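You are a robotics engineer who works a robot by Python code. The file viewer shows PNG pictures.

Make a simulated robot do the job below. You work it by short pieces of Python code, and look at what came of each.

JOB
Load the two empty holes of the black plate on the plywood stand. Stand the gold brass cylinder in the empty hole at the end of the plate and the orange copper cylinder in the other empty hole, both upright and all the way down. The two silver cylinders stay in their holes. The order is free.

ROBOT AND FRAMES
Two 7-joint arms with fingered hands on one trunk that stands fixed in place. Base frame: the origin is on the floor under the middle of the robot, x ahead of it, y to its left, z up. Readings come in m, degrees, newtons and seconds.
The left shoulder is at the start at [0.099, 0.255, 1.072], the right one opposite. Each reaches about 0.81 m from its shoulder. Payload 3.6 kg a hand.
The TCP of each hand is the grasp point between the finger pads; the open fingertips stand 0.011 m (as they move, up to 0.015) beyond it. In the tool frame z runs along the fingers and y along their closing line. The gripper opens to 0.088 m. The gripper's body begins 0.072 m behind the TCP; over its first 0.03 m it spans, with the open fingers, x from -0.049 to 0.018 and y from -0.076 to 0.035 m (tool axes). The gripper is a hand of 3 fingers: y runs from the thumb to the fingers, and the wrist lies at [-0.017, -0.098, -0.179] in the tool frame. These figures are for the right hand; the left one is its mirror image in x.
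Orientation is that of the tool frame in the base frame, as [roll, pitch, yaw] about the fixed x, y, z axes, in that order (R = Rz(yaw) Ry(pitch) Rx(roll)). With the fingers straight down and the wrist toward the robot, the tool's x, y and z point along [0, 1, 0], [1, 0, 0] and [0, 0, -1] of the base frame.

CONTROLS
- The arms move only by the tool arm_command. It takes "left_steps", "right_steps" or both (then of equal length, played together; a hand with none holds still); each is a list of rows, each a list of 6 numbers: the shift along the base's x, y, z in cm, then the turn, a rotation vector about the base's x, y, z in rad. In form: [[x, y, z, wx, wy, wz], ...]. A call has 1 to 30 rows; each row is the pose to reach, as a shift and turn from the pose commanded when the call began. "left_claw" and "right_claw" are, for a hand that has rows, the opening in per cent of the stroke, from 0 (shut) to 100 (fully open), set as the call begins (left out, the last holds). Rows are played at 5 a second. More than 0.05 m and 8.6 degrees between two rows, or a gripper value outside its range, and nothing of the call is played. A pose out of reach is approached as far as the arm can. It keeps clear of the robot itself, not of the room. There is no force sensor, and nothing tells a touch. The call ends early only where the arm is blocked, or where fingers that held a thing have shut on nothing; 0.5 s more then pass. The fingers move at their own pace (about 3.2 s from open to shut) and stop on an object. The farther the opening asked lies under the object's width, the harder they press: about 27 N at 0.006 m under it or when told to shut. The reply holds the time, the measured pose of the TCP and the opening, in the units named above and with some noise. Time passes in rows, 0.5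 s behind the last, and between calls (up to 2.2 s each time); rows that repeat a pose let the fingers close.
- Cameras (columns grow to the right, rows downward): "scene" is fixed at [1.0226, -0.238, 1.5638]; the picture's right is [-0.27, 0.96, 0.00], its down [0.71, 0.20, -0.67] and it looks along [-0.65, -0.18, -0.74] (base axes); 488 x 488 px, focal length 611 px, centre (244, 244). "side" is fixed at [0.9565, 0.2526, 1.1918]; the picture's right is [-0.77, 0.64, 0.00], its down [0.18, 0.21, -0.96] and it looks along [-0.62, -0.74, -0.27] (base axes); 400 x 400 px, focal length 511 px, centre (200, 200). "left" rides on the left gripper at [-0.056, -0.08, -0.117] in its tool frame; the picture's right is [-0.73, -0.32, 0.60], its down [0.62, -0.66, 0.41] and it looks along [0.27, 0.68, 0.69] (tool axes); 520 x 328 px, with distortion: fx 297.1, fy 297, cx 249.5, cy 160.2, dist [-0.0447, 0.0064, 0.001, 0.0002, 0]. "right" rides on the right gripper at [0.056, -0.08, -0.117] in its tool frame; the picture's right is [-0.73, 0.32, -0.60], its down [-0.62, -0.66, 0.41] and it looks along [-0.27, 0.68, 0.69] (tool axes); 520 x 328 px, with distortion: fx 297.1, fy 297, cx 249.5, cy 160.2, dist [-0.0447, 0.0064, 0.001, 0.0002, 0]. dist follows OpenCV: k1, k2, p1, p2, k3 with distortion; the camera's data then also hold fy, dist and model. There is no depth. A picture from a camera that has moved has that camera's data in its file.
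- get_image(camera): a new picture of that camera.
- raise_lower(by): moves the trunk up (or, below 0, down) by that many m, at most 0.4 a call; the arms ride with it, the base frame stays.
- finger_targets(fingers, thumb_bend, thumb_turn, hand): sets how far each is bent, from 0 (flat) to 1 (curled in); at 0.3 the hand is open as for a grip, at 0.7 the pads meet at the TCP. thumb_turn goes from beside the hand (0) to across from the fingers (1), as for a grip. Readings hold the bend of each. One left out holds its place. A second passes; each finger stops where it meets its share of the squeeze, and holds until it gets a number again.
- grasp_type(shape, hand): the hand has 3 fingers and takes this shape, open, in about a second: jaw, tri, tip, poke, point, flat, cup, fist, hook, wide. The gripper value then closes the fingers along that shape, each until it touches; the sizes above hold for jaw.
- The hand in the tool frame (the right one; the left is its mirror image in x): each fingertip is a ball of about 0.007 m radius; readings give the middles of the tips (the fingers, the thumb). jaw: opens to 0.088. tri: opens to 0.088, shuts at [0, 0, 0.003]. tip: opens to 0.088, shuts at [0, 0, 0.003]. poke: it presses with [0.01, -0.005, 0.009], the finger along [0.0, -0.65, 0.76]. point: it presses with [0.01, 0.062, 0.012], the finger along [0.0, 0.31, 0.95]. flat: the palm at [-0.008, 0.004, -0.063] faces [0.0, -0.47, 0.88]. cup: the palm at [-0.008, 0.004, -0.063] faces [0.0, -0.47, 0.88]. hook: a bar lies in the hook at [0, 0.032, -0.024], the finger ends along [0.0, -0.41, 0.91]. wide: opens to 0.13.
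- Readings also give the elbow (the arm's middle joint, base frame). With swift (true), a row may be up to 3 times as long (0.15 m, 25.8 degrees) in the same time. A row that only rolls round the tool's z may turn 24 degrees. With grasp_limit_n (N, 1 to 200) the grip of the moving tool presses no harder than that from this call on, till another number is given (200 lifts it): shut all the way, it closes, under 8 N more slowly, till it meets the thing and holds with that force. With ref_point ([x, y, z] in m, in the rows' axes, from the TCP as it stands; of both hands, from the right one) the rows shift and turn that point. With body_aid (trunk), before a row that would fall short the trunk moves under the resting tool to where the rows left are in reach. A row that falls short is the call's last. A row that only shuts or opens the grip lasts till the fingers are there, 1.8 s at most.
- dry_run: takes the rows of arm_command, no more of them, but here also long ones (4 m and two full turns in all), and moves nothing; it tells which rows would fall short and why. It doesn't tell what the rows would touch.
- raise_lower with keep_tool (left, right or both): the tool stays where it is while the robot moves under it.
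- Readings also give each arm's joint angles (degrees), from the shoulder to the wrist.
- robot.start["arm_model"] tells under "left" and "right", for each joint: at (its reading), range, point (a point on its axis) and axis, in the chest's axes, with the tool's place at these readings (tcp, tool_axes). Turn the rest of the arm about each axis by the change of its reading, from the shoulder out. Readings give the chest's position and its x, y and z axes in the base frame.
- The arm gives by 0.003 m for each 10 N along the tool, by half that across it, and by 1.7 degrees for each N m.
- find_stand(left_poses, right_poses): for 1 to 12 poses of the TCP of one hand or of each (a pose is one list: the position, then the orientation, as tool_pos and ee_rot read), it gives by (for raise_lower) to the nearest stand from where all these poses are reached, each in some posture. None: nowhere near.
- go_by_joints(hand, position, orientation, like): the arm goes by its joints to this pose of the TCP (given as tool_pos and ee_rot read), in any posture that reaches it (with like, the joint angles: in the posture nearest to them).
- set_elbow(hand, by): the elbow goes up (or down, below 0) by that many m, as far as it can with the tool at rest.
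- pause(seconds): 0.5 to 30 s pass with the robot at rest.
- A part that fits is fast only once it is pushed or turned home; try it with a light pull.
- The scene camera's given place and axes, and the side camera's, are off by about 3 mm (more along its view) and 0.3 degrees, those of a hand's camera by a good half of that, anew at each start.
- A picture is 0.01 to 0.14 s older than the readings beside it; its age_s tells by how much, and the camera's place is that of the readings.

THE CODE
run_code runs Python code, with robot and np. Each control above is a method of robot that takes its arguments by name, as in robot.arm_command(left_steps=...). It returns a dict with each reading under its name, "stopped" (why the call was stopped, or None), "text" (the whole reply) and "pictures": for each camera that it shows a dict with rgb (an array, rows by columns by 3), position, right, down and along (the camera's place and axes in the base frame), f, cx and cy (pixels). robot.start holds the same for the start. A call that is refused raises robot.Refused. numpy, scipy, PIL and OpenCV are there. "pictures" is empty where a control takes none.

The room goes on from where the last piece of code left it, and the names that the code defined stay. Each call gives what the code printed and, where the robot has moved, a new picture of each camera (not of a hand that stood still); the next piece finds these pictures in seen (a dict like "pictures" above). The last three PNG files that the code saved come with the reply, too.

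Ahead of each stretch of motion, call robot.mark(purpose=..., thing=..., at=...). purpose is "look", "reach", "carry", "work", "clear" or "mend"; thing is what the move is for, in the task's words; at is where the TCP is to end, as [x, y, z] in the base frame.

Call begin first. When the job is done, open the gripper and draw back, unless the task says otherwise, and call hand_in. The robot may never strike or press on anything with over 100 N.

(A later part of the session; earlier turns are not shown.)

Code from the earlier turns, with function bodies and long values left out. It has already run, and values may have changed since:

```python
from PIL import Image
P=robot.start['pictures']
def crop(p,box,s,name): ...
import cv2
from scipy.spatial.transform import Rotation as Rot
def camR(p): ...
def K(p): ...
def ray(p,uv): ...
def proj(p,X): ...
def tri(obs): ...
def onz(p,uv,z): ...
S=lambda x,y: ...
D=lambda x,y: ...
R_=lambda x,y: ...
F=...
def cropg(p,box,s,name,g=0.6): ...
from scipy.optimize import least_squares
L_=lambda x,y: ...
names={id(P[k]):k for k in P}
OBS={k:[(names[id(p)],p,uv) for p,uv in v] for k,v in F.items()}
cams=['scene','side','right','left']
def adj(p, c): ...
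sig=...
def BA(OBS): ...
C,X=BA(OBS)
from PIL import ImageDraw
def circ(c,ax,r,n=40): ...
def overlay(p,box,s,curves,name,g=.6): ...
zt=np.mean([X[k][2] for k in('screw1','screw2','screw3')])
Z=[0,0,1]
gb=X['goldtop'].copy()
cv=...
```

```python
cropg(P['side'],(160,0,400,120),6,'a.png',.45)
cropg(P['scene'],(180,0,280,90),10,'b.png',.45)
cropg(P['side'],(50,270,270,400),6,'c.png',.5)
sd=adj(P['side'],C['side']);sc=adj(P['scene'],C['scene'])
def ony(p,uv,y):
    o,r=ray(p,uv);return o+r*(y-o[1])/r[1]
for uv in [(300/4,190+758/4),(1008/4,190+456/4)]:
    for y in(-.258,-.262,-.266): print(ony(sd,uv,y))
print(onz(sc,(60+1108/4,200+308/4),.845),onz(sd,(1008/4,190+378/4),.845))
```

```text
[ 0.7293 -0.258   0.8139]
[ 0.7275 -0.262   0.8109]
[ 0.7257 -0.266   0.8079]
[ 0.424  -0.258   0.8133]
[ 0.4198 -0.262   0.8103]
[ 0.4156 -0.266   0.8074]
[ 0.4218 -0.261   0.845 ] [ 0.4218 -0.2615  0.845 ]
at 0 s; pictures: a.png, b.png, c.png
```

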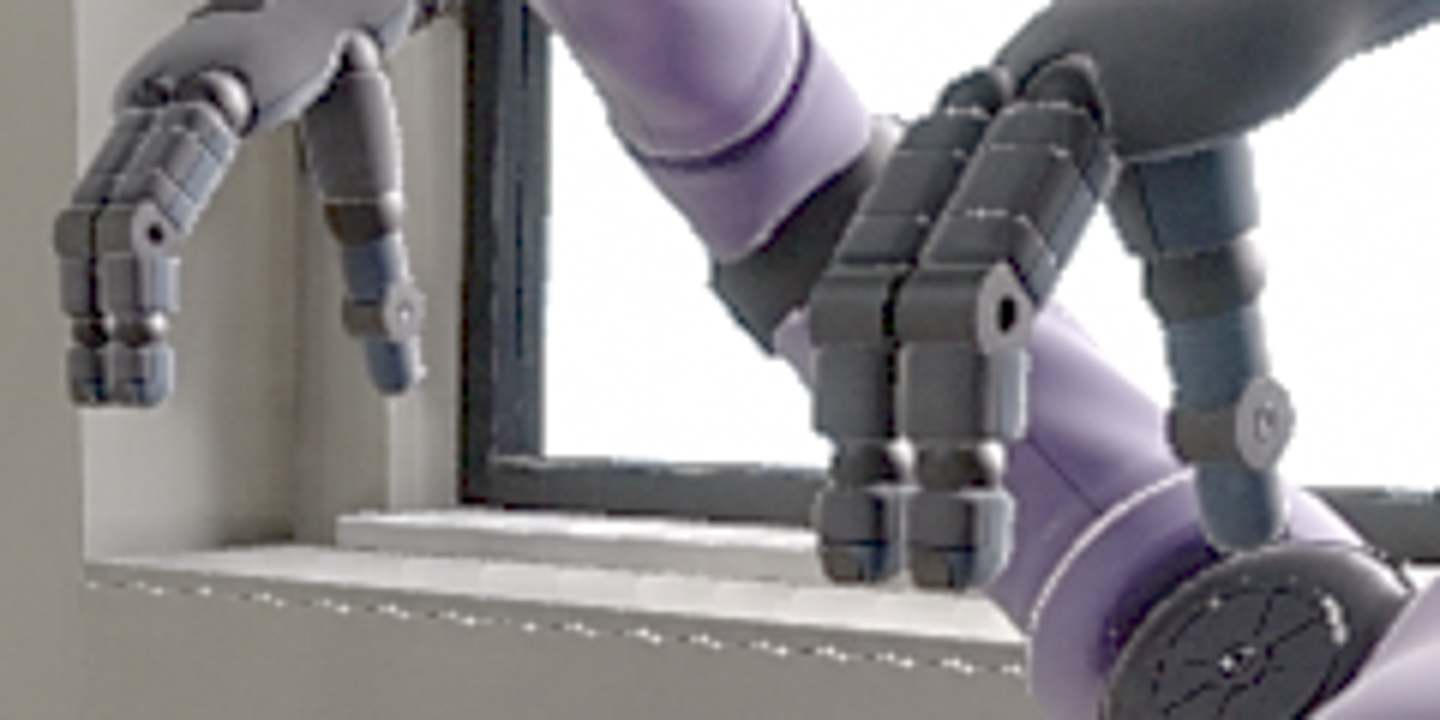

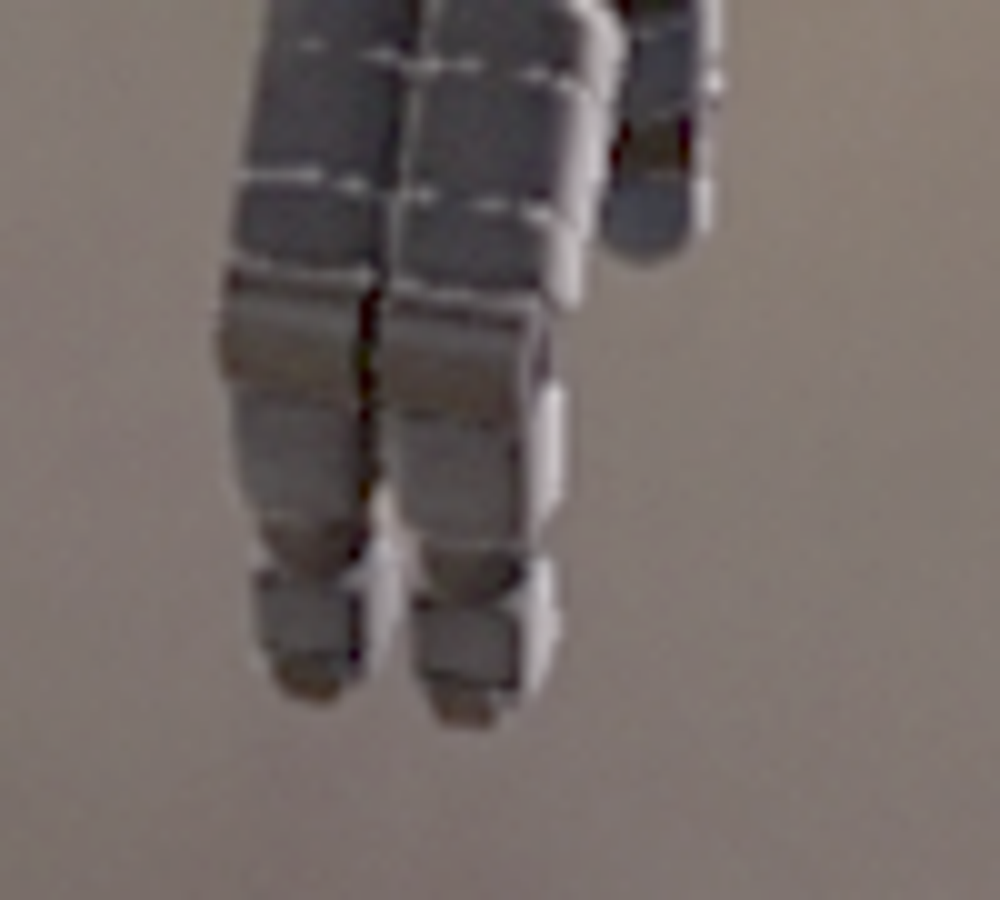

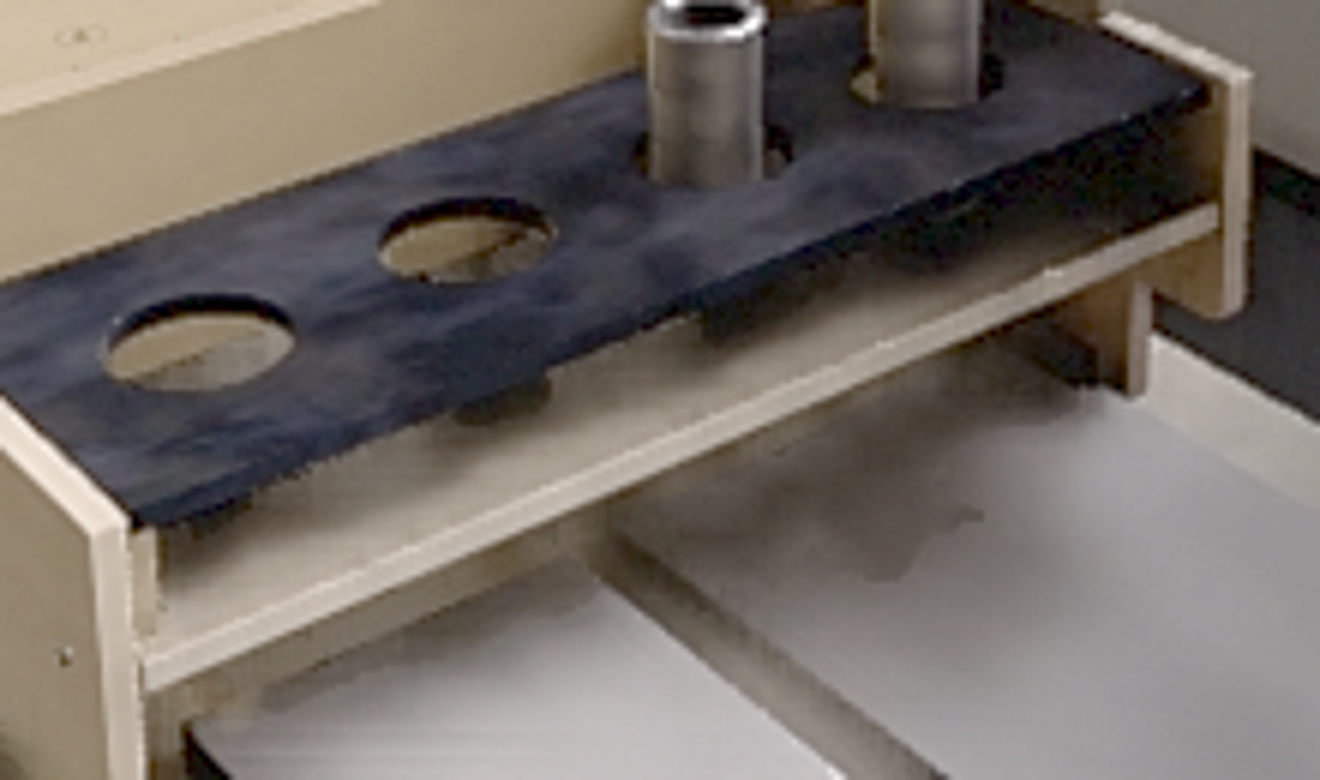

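```python
print(onz(sd,(50+503/6,270+424/6),.812),onz(sd,(50+455/6,270+412/6),.812),onz(sd,(50+552/6,270+390/6),.812))
AM=robot.start['arm_model']['right']
st=robot.start
def FK(q,st=st):
    ch=np.array(st['chest position']);A=np.array(st['chest axes']).T
    dq=np.radians(np.array(q)-AM['at']);Rm=np.eye(3);t=np.zeros(3);pts=[]
    for i in range(7):
        p=np.array(AM['point'][i]);a=np.array(AM['axis'][i]);a=a/np.linalg.norm(a)
        pts.append(ch+A@(Rm@p+t))
        Ri=Rot.from_rotvec(a*dq[i]).as_matrix()
        t=t+Rm@(p-Ri@p);Rm=Rm@Ri
    return ch+A@(Rm@np.array(AM['tcp'])+t),A@Rm@np.array(AM['tool_axes']).T,np.array(pts)
rng=np.array(AM['range'])
def IK(pos,Rm,q0,st=st):
    def r(q):
        p,R2,_=FK(q,st)
        return np.r_[(p-pos)*1000,Rot.from_matrix(R2@Rm.T).as_rotvec()*300,(q-q0)*0.01]
    s=least_squares(r,np.clip(q0,rng[:,0]+1,rng[:,1]-1),bounds=(rng[:,0],rng[:,1]))
    return s.x,np.linalg.norm(s.fun[:6])
R0=np.array([[0,1,0],[1,0,0],[0,0,-1.]]).T
def rx(a):return Rot.from_euler('x',a,degrees=True).as_matrix()
def ry(a):return Rot.from_euler('y',a,degrees=True).as_matrix()
def rz(a):return Rot.from_euler('z',a,degrees=True).as_matrix()
q0=np.array(st['right_joint angles'])
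def show(n,p,Rm):
    q,e=IK(np.array(p),Rm,q0);print(n,q.round(0),round(e,1),'elbow',FK(q)[2][3].round(2),'wrist',(p+Rm@[-.017,-.098,-.179]).round(3),'cam',(p+Rm@[.056,-.08,-.117]).round(3))
show('gold',[.57,-.565,.905],R0)
show('h4',[.687,-.313,.867],R0)
for t in (60,45,30,0,-30):
    show(f'cu {t}',[.491,-.51,.864],rx(t)@R0)
for t in (60,45,30):
    for yaw in (0,30,45,60,90,120):
        show(f'  h3 {t} {yaw}',[.616,-.315,.867],rz(yaw)@rx(t-90)@R0)
for t in (0,-20,-30):
    for yaw in (0,-30,-60,-90,-120):
        show(f'  h3b {t} {yaw}',[.616,-.315,.867],rz(yaw)@rx(t+90)@R0)
```

```text
[ 0.6251 -0.2888  0.812 ] [ 0.6308 -0.3003  0.812 ] [ 0.6081 -0.294   0.812 ]
gold [ 57.  72. -27.  80.  75. -69.  -1.] 0.0 elbow [ 0.19 -0.55  1.01] wrist [ 0.472 -0.582  1.084] cam [ 0.49  -0.509  1.022]
h4 [-49. 147.  32.  80.  95. -28.  48.] 0.0 elbow [ 0.35 -0.41  1.18] wrist [ 0.589 -0.33   1.046] cam [ 0.607 -0.257  0.984]
cu 60 [ 15.  69.   2.  68. 134. -71. -13.] 0.0 elbow [ 0.13 -0.55  0.96] wrist [ 0.393 -0.674  0.939] cam [ 0.411 -0.583  0.971]
cu 45 [ 18.  89. -22.  79. 151. -52. -25.] 0.0 elbow [ 0.13 -0.57  1.06] wrist [ 0.393 -0.649  0.979] cam [ 0.411 -0.553  0.986]
cu 30 [ 29.  95. -34.  89. 136. -42. -17.] 0.0 elbow [ 0.12 -0.57  1.09] wrist [ 0.393 -0.614  1.011] cam [ 0.411 -0.52   0.993]
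cu 0 [ 26.  99. -27. 108.  82. -40.  21.] 0.0 elbow [ 0.11 -0.56  1.11] wrist [ 0.393 -0.527  1.043] cam [ 0.411 -0.454  0.981]
cu -30 [ 28.  85. -22. 121.  39. -71.  31.] 0.0 elbow [ 0.13 -0.56  1.04] wrist [ 0.393 -0.435  1.028] cam [ 0.411 -0.403  0.937]
  h3 60 0 [-48. 147.  39. 102.  58. -63.  70.] 0.0 elbow [ 0.34 -0.41  1.19] wrist [ 0.518 -0.24   1.031] cam [ 0.536 -0.208  0.94 ]
  h3 60 30 [-42. 138.  32. 108.  46. -38.  52.] 0.0 elbow [ 0.31 -0.45  1.19] wrist [ 0.494 -0.299  1.031] cam [ 0.493 -0.262  0.94 ]
  h3 60 45 [-43. 132.  33. 107.  50. -26.  32.] 0.0 elbow [ 0.29 -0.48  1.18] wrist [ 0.494 -0.331  1.031] cam [ 0.484 -0.296  0.94 ]
  h3 60 60 [-39. 134.  25. 103.  78.  -9.  -4.] 0.0 elbow [ 0.29 -0.47  1.19] wrist [ 0.502 -0.362  1.031] cam [ 0.483 -0.331  0.94 ]
  h3 60 90 [ 61.  51. -35.  88.  91. -70. -80.] 0.0 elbow [ 0.27 -0.49  0.95] wrist [ 0.541 -0.413  1.031] cam [ 0.509 -0.395  0.94 ]
  h3 60 120 [  70.   42.  -35.   66.   99.  -94. -114.] 0.0 elbow [ 0.32 -0.45  0.96] wrist [ 0.6   -0.437  1.031] cam [ 0.563 -0.438  0.94 ]
  h3 45 0 [-60. 147.  52. 101.  47. -83.  62.] 0.0 elbow [ 0.36 -0.4   1.14] wrist [ 0.518 -0.2    1.006] cam [ 0.536 -0.193  0.91 ]
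  h3 45 30 [-44. 144.  30. 113.  31. -53.  62.] 0.0 elbow [ 0.33 -0.43  1.2 ] wrist [ 0.474 -0.265  1.006] cam [ 0.486 -0.249  0.91 ]
  h3 45 45 [-46. 132.  34. 114.  23. -41.  48.] 0.0 elbow [ 0.3  -0.47  1.17] wrist [ 0.466 -0.303  1.006] cam [ 0.473 -0.285  0.91 ]
  h3 45 60 [-49. 123.  39. 112.  26. -26.  27.] 0.0 elbow [ 0.27 -0.51  1.14] wrist [ 0.468 -0.343  1.006] cam [ 0.47  -0.323  0.91 ]
  h3 45 90 [ 51.  57. -32.  98.  89. -53. -86.] 0.0 elbow [ 0.23 -0.51  0.94] wrist [ 0.501 -0.413  1.006] cam [ 0.494 -0.395  0.91 ]
  h3 45 120 [  59.   46.  -27.   74.  104.  -84. -123.] 0.0 elbow [ 0.28 -0.47  0.94] wrist [ 0.566 -0.457  1.006] cam [ 0.55  -0.445  0.91 ]
  h3 30 0 [-66. 147.  57. 102.  37. -96.  55.] 18.9 elbow [ 0.37 -0.4   1.11] wrist [ 0.518 -0.168  0.971] cam [ 0.536 -0.186  0.877]
  h3 30 30 [-51. 147.  32. 115.  22. -70.  62.] 0.0 elbow [ 0.35 -0.41  1.18] wrist [ 0.458 -0.237  0.971] cam [ 0.482 -0.243  0.877]
  h3 30 45 [-47. 140.  28. 118.   6. -57.  60.] 0.0 elbow [ 0.32 -0.45  1.18] wrist [ 0.443 -0.281  0.971] cam [ 0.468 -0.28   0.877]
  h3 30 60 [ 44.  57. -38. 117.  22. -47. -24.] 0.0 elbow [ 0.22 -0.51  0.93] wrist [ 0.44  -0.327  0.971] cam [ 0.464 -0.32   0.877]
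  h3 30 90 [ 40.  60. -28. 104.  88. -36. -96.] 0.0 elbow [ 0.2  -0.52  0.93] wrist [ 0.469 -0.413  0.971] cam [ 0.487 -0.395  0.877]
  h3 30 120 [  49.   46.  -18.   79.  109.  -77. -136.] 0.0 elbow [ 0.26 -0.47  0.91] wrist [ 0.538 -0.473  0.971] cam [ 0.544 -0.449  0.877]
  h3b 0 0 [ 39.  41. -15.  67. 133. -57.   0.] 0.0 elbow [ 0.23 -0.45  0.87] wrist [ 0.518 -0.494  0.85 ] cam [ 0.536 -0.432  0.923]
  h3b 0 -30 [ 36.  63. -45.  97.  77.  14.  76.] 0.0 elbow [ 0.18 -0.52  0.93] wrist [ 0.442 -0.421  0.85 ] cam [ 0.488 -0.376  0.923]
  h3b 0 -60 [ 21.  45. -28. 111. 139.  41.  -7.] 0.0 elbow [ 0.16 -0.47  0.85] wrist [ 0.412 -0.32   0.85 ] cam [ 0.475 -0.304  0.923]
  h3b 0 -90 [ 20.   9. -14. 107. 116.  57. -26.] 0.0 elbow [ 0.17 -0.3   0.77] wrist [ 0.437 -0.217  0.85 ] cam [ 0.499 -0.235  0.923]
  h3b 0 -120 [  47.   18.  -49.   85.  -55. -111.  172.] 0.0 elbow [ 0.29 -0.33  0.84] wrist [ 0.51  -0.141  0.85 ] cam [ 0.555 -0.187  0.923]
  h3b -20 0 [ 43.  50. -23.  77. 119. -51.   8.] 0.0 elbow [ 0.23 -0.49  0.9 ] wrist [ 0.518 -0.489  0.912] cam [ 0.536 -0.406  0.96 ]
  h3b -20 -30 [ 21.  40.  -2. 105.  58. -36.  62.] 0.0 elbow [ 0.17 -0.45  0.84] wrist [ 0.444 -0.417  0.912] cam [ 0.501 -0.354  0.96 ]
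  h3b -20 -60 [ 73.  66. -89. 117. 164.  61.  -0.] 10.4 elbow [ 0.23 -0.53  1.  ] wrist [ 0.416 -0.317  0.912] cam [ 0.497 -0.291  0.96 ]
  h3b -20 -90 [ 32.  25. -29. 113. 144.  86. -40.] 0.0 elbow [ 0.22 -0.37  0.81] wrist [ 0.442 -0.217  0.912] cam [ 0.525 -0.235  0.96 ]
  h3b -20 -120 [  48.   16.  -41.   92.  -45. -115.  153.] 0.0 elbow [ 0.3  -0.32  0.84] wrist [ 0.514 -0.143  0.912] cam [ 0.577 -0.2    0.96 ]
  h3b -30 0 [ 46.  53. -27.  81. 109. -50.  14.] 0.0 elbow [ 0.23 -0.5   0.92] wrist [ 0.518 -0.479  0.942] cam [ 0.536 -0.388  0.974]
  h3b -30 -30 [ 25.  44.  -6. 107.  50. -45.  68.] 0.0 elbow [ 0.18 -0.47  0.86] wrist [ 0.449 -0.408  0.942] cam [ 0.51  -0.339  0.974]
  h3b -30 -60 [ 24.  27.  -7. 119.   0. -65. 101.] 0.0 elbow [ 0.18 -0.39  0.8 ] wrist [ 0.425 -0.312  0.942] cam [ 0.512 -0.282  0.974]
  h3b -30 -90 [ 44.  34. -40. 113. -19. -99. 141.] 0.0 elbow [ 0.26 -0.41  0.85] wrist [ 0.452 -0.217  0.942] cam [ 0.543 -0.235  0.974]
  h3b -30 -120 [  47.   10.  -32.   93.  -46. -115.  141.] 0.0 elbow [ 0.3  -0.3   0.83] wrist [ 0.523 -0.148  0.942] cam [ 0.592 -0.209  0.974]
at 0 s; pictures: none, as the robot has not moved
```

```python
from scipy.spatial.transform import Slerp
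def pose(r): return np.array(r['right_tool_pos']),Rot.from_euler('xyz',r['right_ee_rot'],degrees=True).as_matrix()
cmd_p,cmd_R=pose(robot.start); last=robot.start
from math import comb
def bez(pts,u):
    n=len(pts)-1;return sum(comb(n,i)*(1-u)**(n-i)*u**i*np.array(p,float) for i,p in enumerate(pts))
def path(ctrl,R1=None,v=.04,w=7.5,rot=(0,1),nmin=3,p0=None,Rs=None):
    p0=cmd_p if p0 is None else p0;Rs=cmd_R if Rs is None else Rs
    R1=Rs if R1 is None else R1
    us=np.linspace(0,1,400);ps=np.array([bez([p0]+list(ctrl),u) for u in us])
    rv=Rot.from_matrix(R1@Rs.T).as_rotvec()
    f=np.clip((us-rot[0])/(rot[1]-rot[0]),0,1);f=f*f*(3-2*f) if rot!=(0,1) else f
    ds=np.maximum(np.linalg.norm(np.diff(ps,axis=0),axis=1)/v,np.diff(f)*np.degrees(np.linalg.norm(rv))/w)+1e-9
    s=np.r_[0,np.cumsum(ds)];n=max(nmin,int(np.ceil(s[-1]))+3)
    sp=np.minimum(1,np.minimum(np.arange(n)+.7,n-np.arange(n)-.4)/2.8);tt=np.cumsum(sp)/sp.sum()*s[-1]
    out=[]
    for t in tt:
        u=np.interp(t,s,us);out.append((bez([p0]+list(ctrl),u),Rot.from_rotvec(rv*np.interp(u,us,f)).as_matrix()@Rs))
    return out
def rows(pl): return [[float(a) for a in np.r_[(p-cmd_p)*100,Rot.from_matrix(Rm@cmd_R.T).as_rotvec()]] for p,Rm in pl]
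def go(pl,**kw):
    global cmd_p,cmd_R,last
    last=robot.arm_command(right_steps=rows(pl),**kw)
    cmd_p,cmd_R=np.array(pl[-1][0]),pl[-1][1]
    p,Rm=pose(last)
    print('stopped',last['stopped'],'t',last['time_s'],'pos',p,'err mm',((p-cmd_p)*1000).round(1),'rot err',np.degrees(Rot.from_matrix(Rm@cmd_R.T).as_rotvec()).round(2))
    for k in('right_width','right_bend','right_fingertips','right_joint angles','right_elbow','chest position'):print(' ',k,last[k])
    return last
G=np.array([.5699-.001,-.5655,.955])
pl=path([[G[0]-.01,G[1]+.005,1.07],G],R0)
print(len(pl),robot.dry_run(right_steps=rows(pl+[(G-[0,0,.052],R0),(G,R0),(np.array([.686,-.313,.94]),R0),(np.array([.686,-.313,.865]),R0)]))['text'])
robot.mark(purpose='reach',thing='gold brass cylinder',at=[G[0],G[1],.904])
go(pl,right_claw=62);
```

```text
12 every row is in reach
right fingertips at the last pose, as now bent (base frame): [[0.735, -0.303, 0.863], [0.735, -0.323, 0.863], [0.633, -0.313, 0.865]]
stopped None t 3.6 pos [ 0.566  -0.5653  0.9577] err mm [-2.9  0.2  2.7] rot err [ 0.   0.1 -0.2]
  right_width 0.055
  right_bend [0.45, 0.45, 0.99]
  right_fingertips [[0.0102, 0.0355, 0.0041], [-0.0106, 0.0353, 0.004], [0.0001, -0.0343, 0.003]]
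  right_joint angles [-13.8, 113.4, 13.5, 81.0, 115.9, -43.2, -4.3]
  right_elbow [0.1822, -0.5376, 1.1767]
  chest position [0.0832, -0.0012, 1.0749]
at 4 s; pictures: scene, right, side
```

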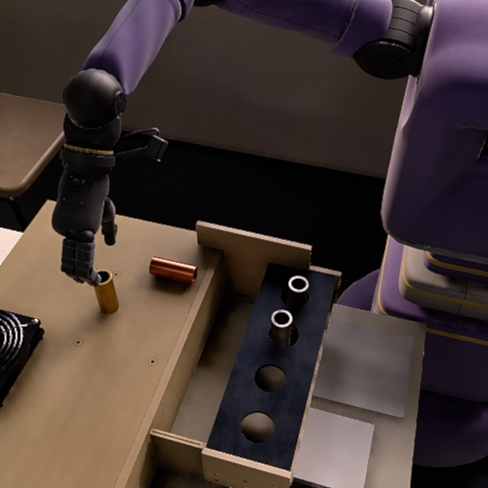

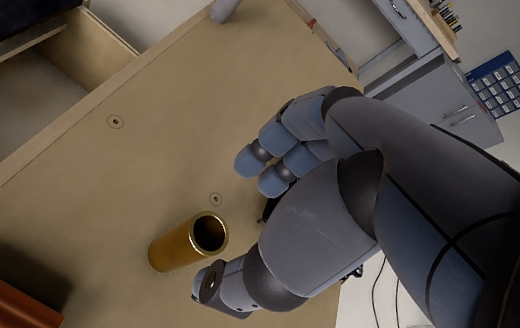

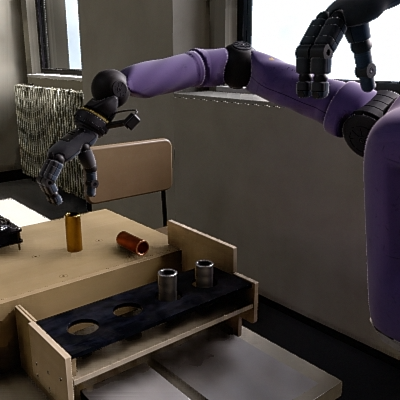

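```python
r=robot.get_image(camera='right');print(r['text'])
p1=r['pictures']['right'];print({a:b for a,b in p1.items() if a!='rgb'},seen['right']['position'])
cv2_=cv+[circ(X['screw1'],Z,.002),circ(X['screw2'],Z,.002)]
overlay(adj(p1,C['right']),(80,90,320,320),5,cv2_,'a.png')
pp,Rm=pose(last)
tips=[pp+Rm@t for t in last['right_fingertips']]
for n,box,s,f in(('scene',(40,50,200,330),4,'b.png'),('side',(20,50,180,260),5,'c.png')):
    p=adj(seen[n],C[n])
    overlay(p,box,s,[circ(t,p['along'],.007) for t in tips]+[circ(pp+Rm@[-.017,-.098,-.179],p['along'],.035),circ(pp+Rm@[.056,-.08,-.117],p['along'],.005)],f,.45)
```

```text
taken
{'position': array([ 0.4872, -0.5082,  1.0745]), 'right': array([ 0.319 , -0.7354,  0.5978]), 'down': array([-0.6667, -0.6225, -0.4098]), 'along': array([ 0.6735, -0.2678, -0.6889]), 'f': 297.1, 'cx': 249.5, 'cy': 160.2, 'fy': 297.0, 'dist': array([-0.0447,  0.0064,  0.001 ,  0.0002,  0.    ]), 'model': 'radial', 'age_s': 0.03} [ 0.4872 -0.5082  1.0745]
at 4 s; pictures: a.png, b.png, c.png
```

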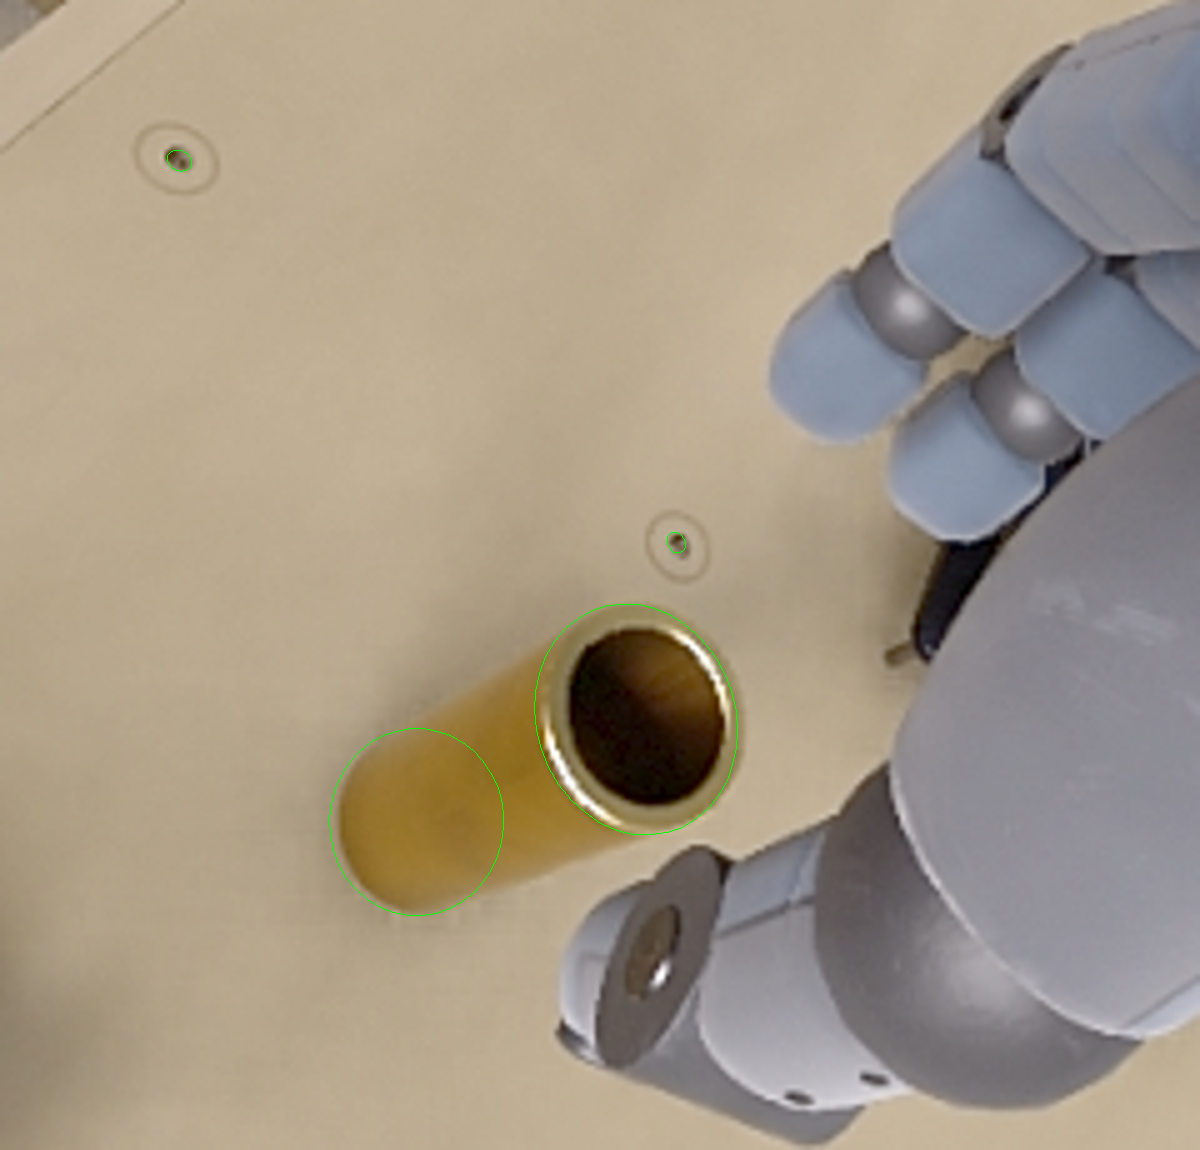

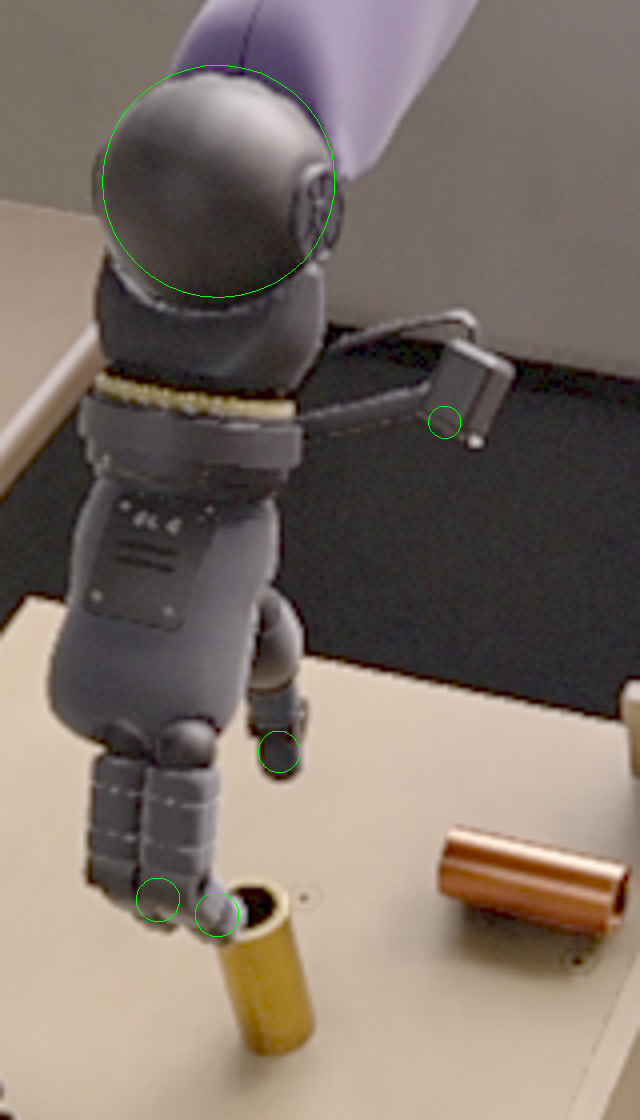

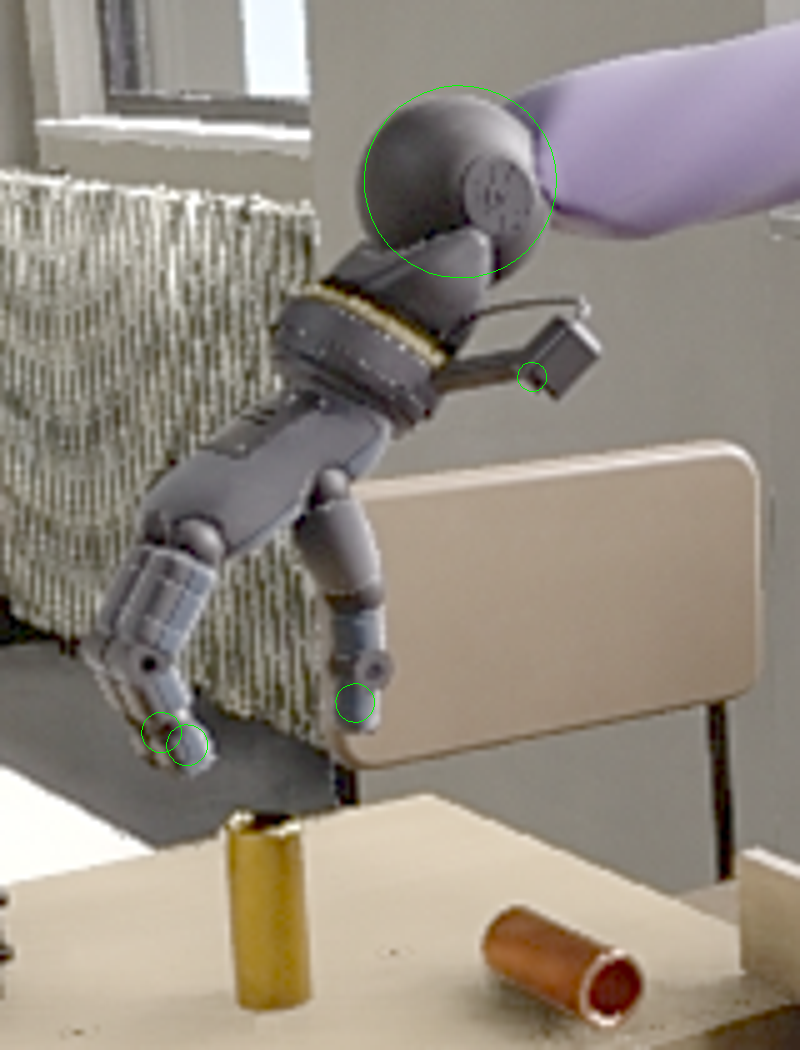

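```python
ps,Rs_=pose(robot.start)
tc=Rs_.T@(P['right']['position']-ps);Rc=camR(P['right'])@Rs_
print(tc,Rc)
def tcp_from(p):
    Rm=camR(p).T@Rc;return p['position']-Rm@tc,Rm
a,b=tcp_from(p1);print(a,(a-cmd_p)*1000,np.degrees(Rot.from_matrix(b@cmd_R.T).as_rotvec()))
for k,uv in {'screw1':(177,158),'screw2':(679,546),'goldtop':(642,717)}.items():
    OBS[k].append(('right',p1,(80+uv[0]/5,90+uv[1]/5)))
C,X=BA(OBS)
for k in C:print(k,C[k][:3]*1000,np.degrees(C[k][3:]))
for k in X:print(k,X[k])
```

```text
[ 0.0543 -0.0797 -0.1162] [[-0.7354  0.3212 -0.5966]
 [-0.6242 -0.6639  0.4119]
 [-0.2638  0.6753  0.6888]]
[ 0.5666 -0.5631  0.9584] [-2.3428  2.4243  3.3689] [-0.122   0.0621 -0.2201]
rms 0.2851402338865532
scene [ 1.1268 -0.4229  2.0356] [-0.0855  0.018  -0.1779]
side [-4.7453 -0.0791  2.1952] [ 0.0311  0.0708 -0.0475]
right [-0.6998  0.0343  0.058 ] [-0.0921  0.0578 -0.0325]
left [-0.3497 -0.1038 -0.4507] [-0.0237 -0.0353 -0.1358]
goldtop [ 0.5695 -0.565   0.9186]
sil1 [ 0.4785 -0.3099  0.8816]
sil2 [ 0.5428 -0.3189  0.8818]
hole3 [ 0.6157 -0.3154  0.846 ]
hole4 [ 0.6865 -0.3134  0.8464]
cu_near [ 0.491  -0.4627  0.8659]
cu_far [ 0.4911 -0.5307  0.8641]
screw1 [ 0.6381 -0.4716  0.8509]
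screw2 [ 0.638  -0.5812  0.851 ]
screw3 [ 0.5126 -0.5811  0.8508]
boardtopA [ 0.4183 -0.4826  0.8967]
boardtopB [ 0.4181 -0.3057  0.8944]
platecorner [ 0.7282 -0.3676  0.8458]
platecorner2 [ 0.7293 -0.2619  0.844 ]
whitecorner [ 0.5935 -0.1663  0.7539]
whitecorner2 [ 0.6969 -0.1672  0.7529]
at 4 s; pictures: none, as the robot has not moved
```

```python
Gg=np.array([.5688,-.5651,.906])
robot.mark(purpose='reach',thing='gold brass cylinder',at=list(Gg))
go(path([Gg+[.001,0,-.001]],R0,v=.025))
e=pose(last)[0]-Gg;print(e)
tgt=cmd_p-(e*.8 if np.linalg.norm(e)>.0015 else 0)
go([(tgt,R0)]*7,right_claw=0);
```

```text
stopped None t 5.1 pos [ 0.5685 -0.5651  0.9075] err mm [-1.3  0.   2.5] rot err [ 0.1  0.2 -0.1]
  right_width 0.055
  right_bend [0.45, 0.45, 0.99]
  right_fingertips [[0.0102, 0.0355, 0.0041], [-0.0106, 0.0353, 0.004], [0.0001, -0.0343, 0.003]]
  right_joint angles [-20.8, 112.1, 14.1, 81.8, 114.7, -36.5, -4.0]
  right_elbow [0.1906, -0.5431, 1.1629]
  chest position [0.0829, -0.0018, 1.0738]
[-0.0003  0.      0.0015]
stopped None t 6.7 pos [ 0.5695 -0.5639  0.9055] err mm [-0.5  1.2  1.7] rot err [ 0.   0.1 -0.1]
  right_width 0.0196
  right_bend [0.61, 0.6, 1.0]
  right_fingertips [[0.0103, 0.0172, 0.0041], [-0.009, 0.0172, 0.0044], [-0.0003, -0.021, 0.0017]]
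  right_joint angles [-21.1, 112.1, 14.2, 81.7, 114.7, -36.2, -4.0]
  right_elbow [0.1906, -0.5431, 1.1629]
  chest position [0.0829, -0.0018, 1.0739]
at 7 s; pictures: scene, right, side
```

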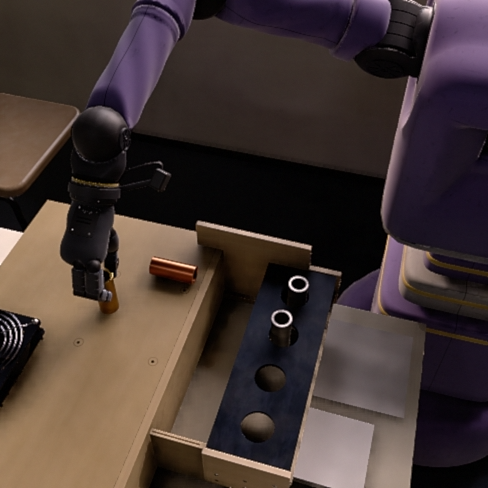

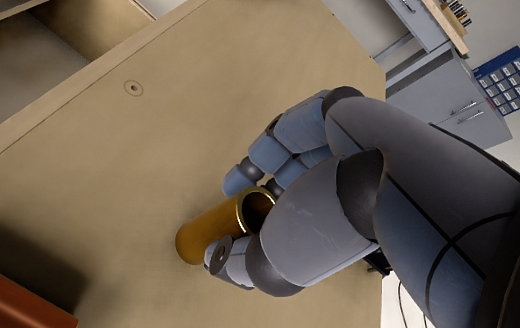

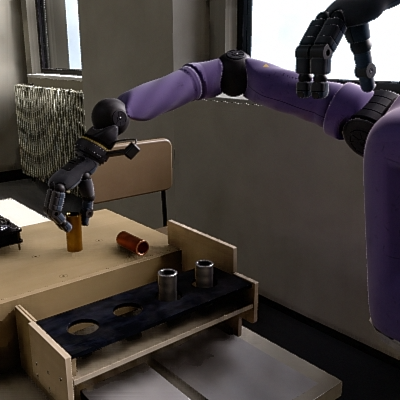

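```python
def tube(top,ax,L=.0678,r=.0138):
    ax=np.array(ax,float);ax/=np.linalg.norm(ax)
    return [circ(top,ax,r),circ(np.array(top)-ax*L,ax,r)]
def view3(curves,c,g=.55):
    ims=[]
    for n,h,s in(('right',80,4),('scene',40,8),('side',40,8)):
        p=adj(seen[n],C[n]);u,v=proj(p,c)[0].astype(int)
        overlay(p,(u-h,v-h,u+h,v+h),s,curves,'t.jpg',g);ims.append(np.array(Image.open('t.jpg')))
    Image.fromarray(np.hstack(ims)).save('a.png')
view3(tube(X['goldtop'],Z),X['goldtop']-[0,0,.03])
grip_pic=seen['right'];grip_pose=pose(last)
```

```text
at 7 s; pictures: a.png
```

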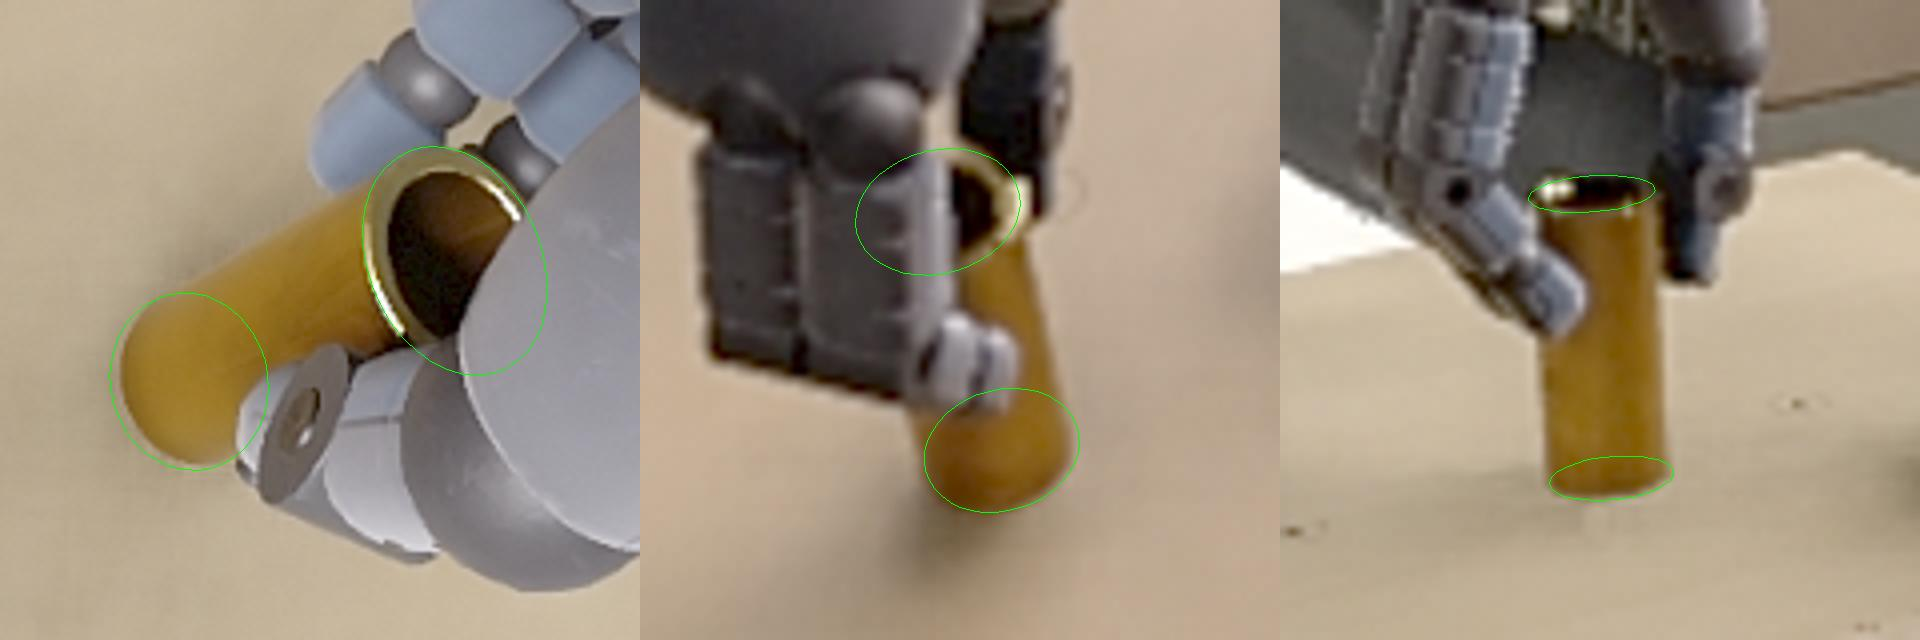

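```python
cmd_p=cmd_p+[-.0007,.0006,.0017]   # bookkeeping only: start offset
H4=np.array([.6866,-.3133,.917])
robot.mark(purpose='carry',thing='gold brass cylinder',at=[H4[0],H4[1],.867])
go(path([cmd_p+[0,0,.075],H4+[0,0,.06],H4],R0,v=.033))
pp,Rm=pose(last)
view3(tube(pp+[0,0,.013],Z)+[circ(X['hole4'],Z,.021),circ(X['hole3'],Z,.021)],pp-[0,0,.04])
```

```text
stopped None t 9.8 pos [ 0.686  -0.3127  0.9173] err mm [-0.6  0.6  0.3] rot err [ 0.   0.2 -0.2]
  right_width 0.0
  right_bend [0.72, 0.71, 1.0]
  right_fingertips [[0.0097, 0.0031, 0.0026], [-0.0095, 0.0034, 0.0029], [0.0006, -0.0067, 0.0025]]
  right_joint angles [-47.1, 140.8, 43.8, 82.2, 92.0, -39.7, 44.1]
  right_elbow [0.3288, -0.4362, 1.1831]
  chest position [0.0854, -0.0009, 1.0738]
at 10 s; pictures: scene, right, side, a.png
```

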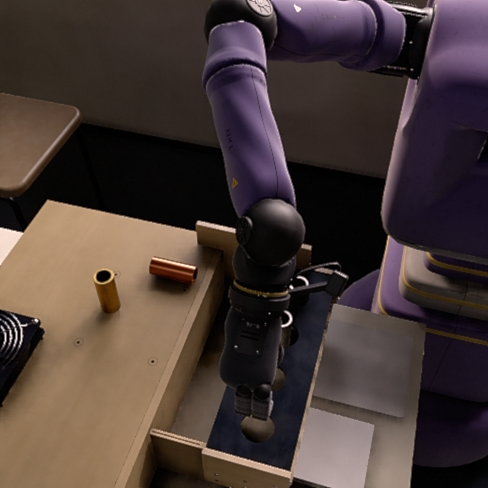

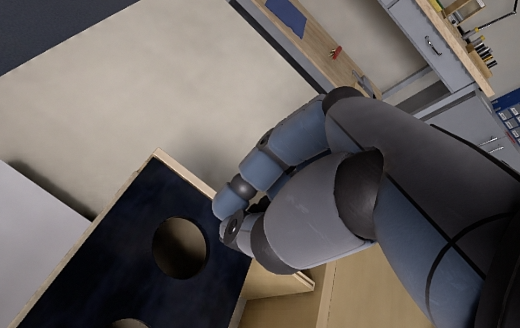

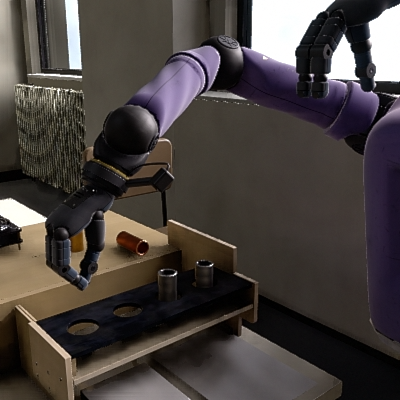

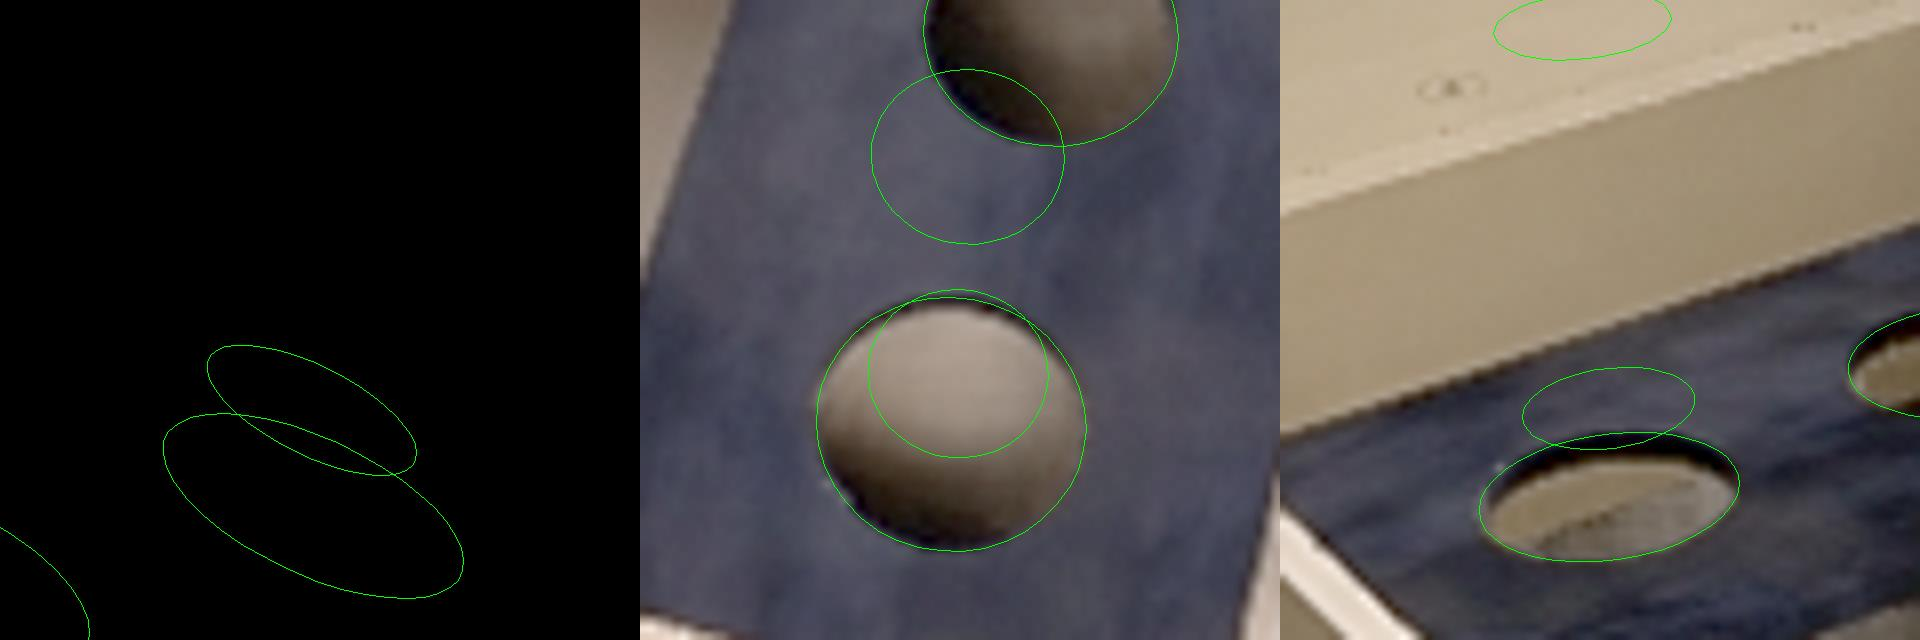

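```python
print(last['text'], last['pictures'].keys())
p2=seen['right']
overlay(adj(p2,C['right']),(60,130,320,328),5,[circ(X['hole4'],Z,.021),circ(X['hole3'],Z,.021),circ(X['platecorner'],Z,.001),circ(X['platecorner2'],Z,.001)],'a.png',.45)
overlay(adj(seen['scene'],C['scene']),(80,240,220,330),9,tube(X['goldtop'],Z)+tube(X['cu_near'],X['cu_near']-X['cu_far']),'b.png')
overlay(adj(seen['side'],C['side']),(50,200,170,300),10,tube(X['goldtop'],Z),'c.png')
```

```text
time_s: 9.8
left_tool_pos: [0.4681, -0.0858, 1.1623]
left_ee_rot: [-179.8, -0.1, 90.0]
left_width: 0.0874
left_shape: jaw
left_bend: [0.3, 0.3, 0.97]
left_fingertips: [[-0.0101, 0.0505, 0.0034], [0.0098, 0.0513, 0.0028], [0.0003, -0.0507, 0.0006]]
left_joint angles: [125.4, -8.1, -61.9, 79.1, 69.1, -115.8, 79.0]
left_elbow: [0.3749, 0.1854, 1.2018]
right_tool_pos: [0.686, -0.3127, 0.9173]
right_ee_rot: [-179.8, 0.0, 89.8]
right_width: 0.0
right_shape: jaw
right_bend: [0.72, 0.71, 1.0]
right_fingertips: [[0.0097, 0.0031, 0.0026], [-0.0095, 0.0034, 0.0029], [0.0006, -0.0067, 0.0025]]
right_joint angles: [-47.1, 140.8, 43.8, 82.2, 92.0, -39.7, 44.1]
right_elbow: [0.3288, -0.4362, 1.1831]
right joints allow a turn about the tool's z of: [50.0, -60.0]
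trunk travel left (down, up): [-0.217, 0.54]
chest position: [0.0854, -0.0009, 1.0738]
chest axes: [[0.9775, 0.0003, -0.2112], [0.0, 1.0, 0.0011], [0.2112, -0.0011, 0.9774]] dict_keys([])
at 10 s; pictures: a.png, b.png, c.png
```

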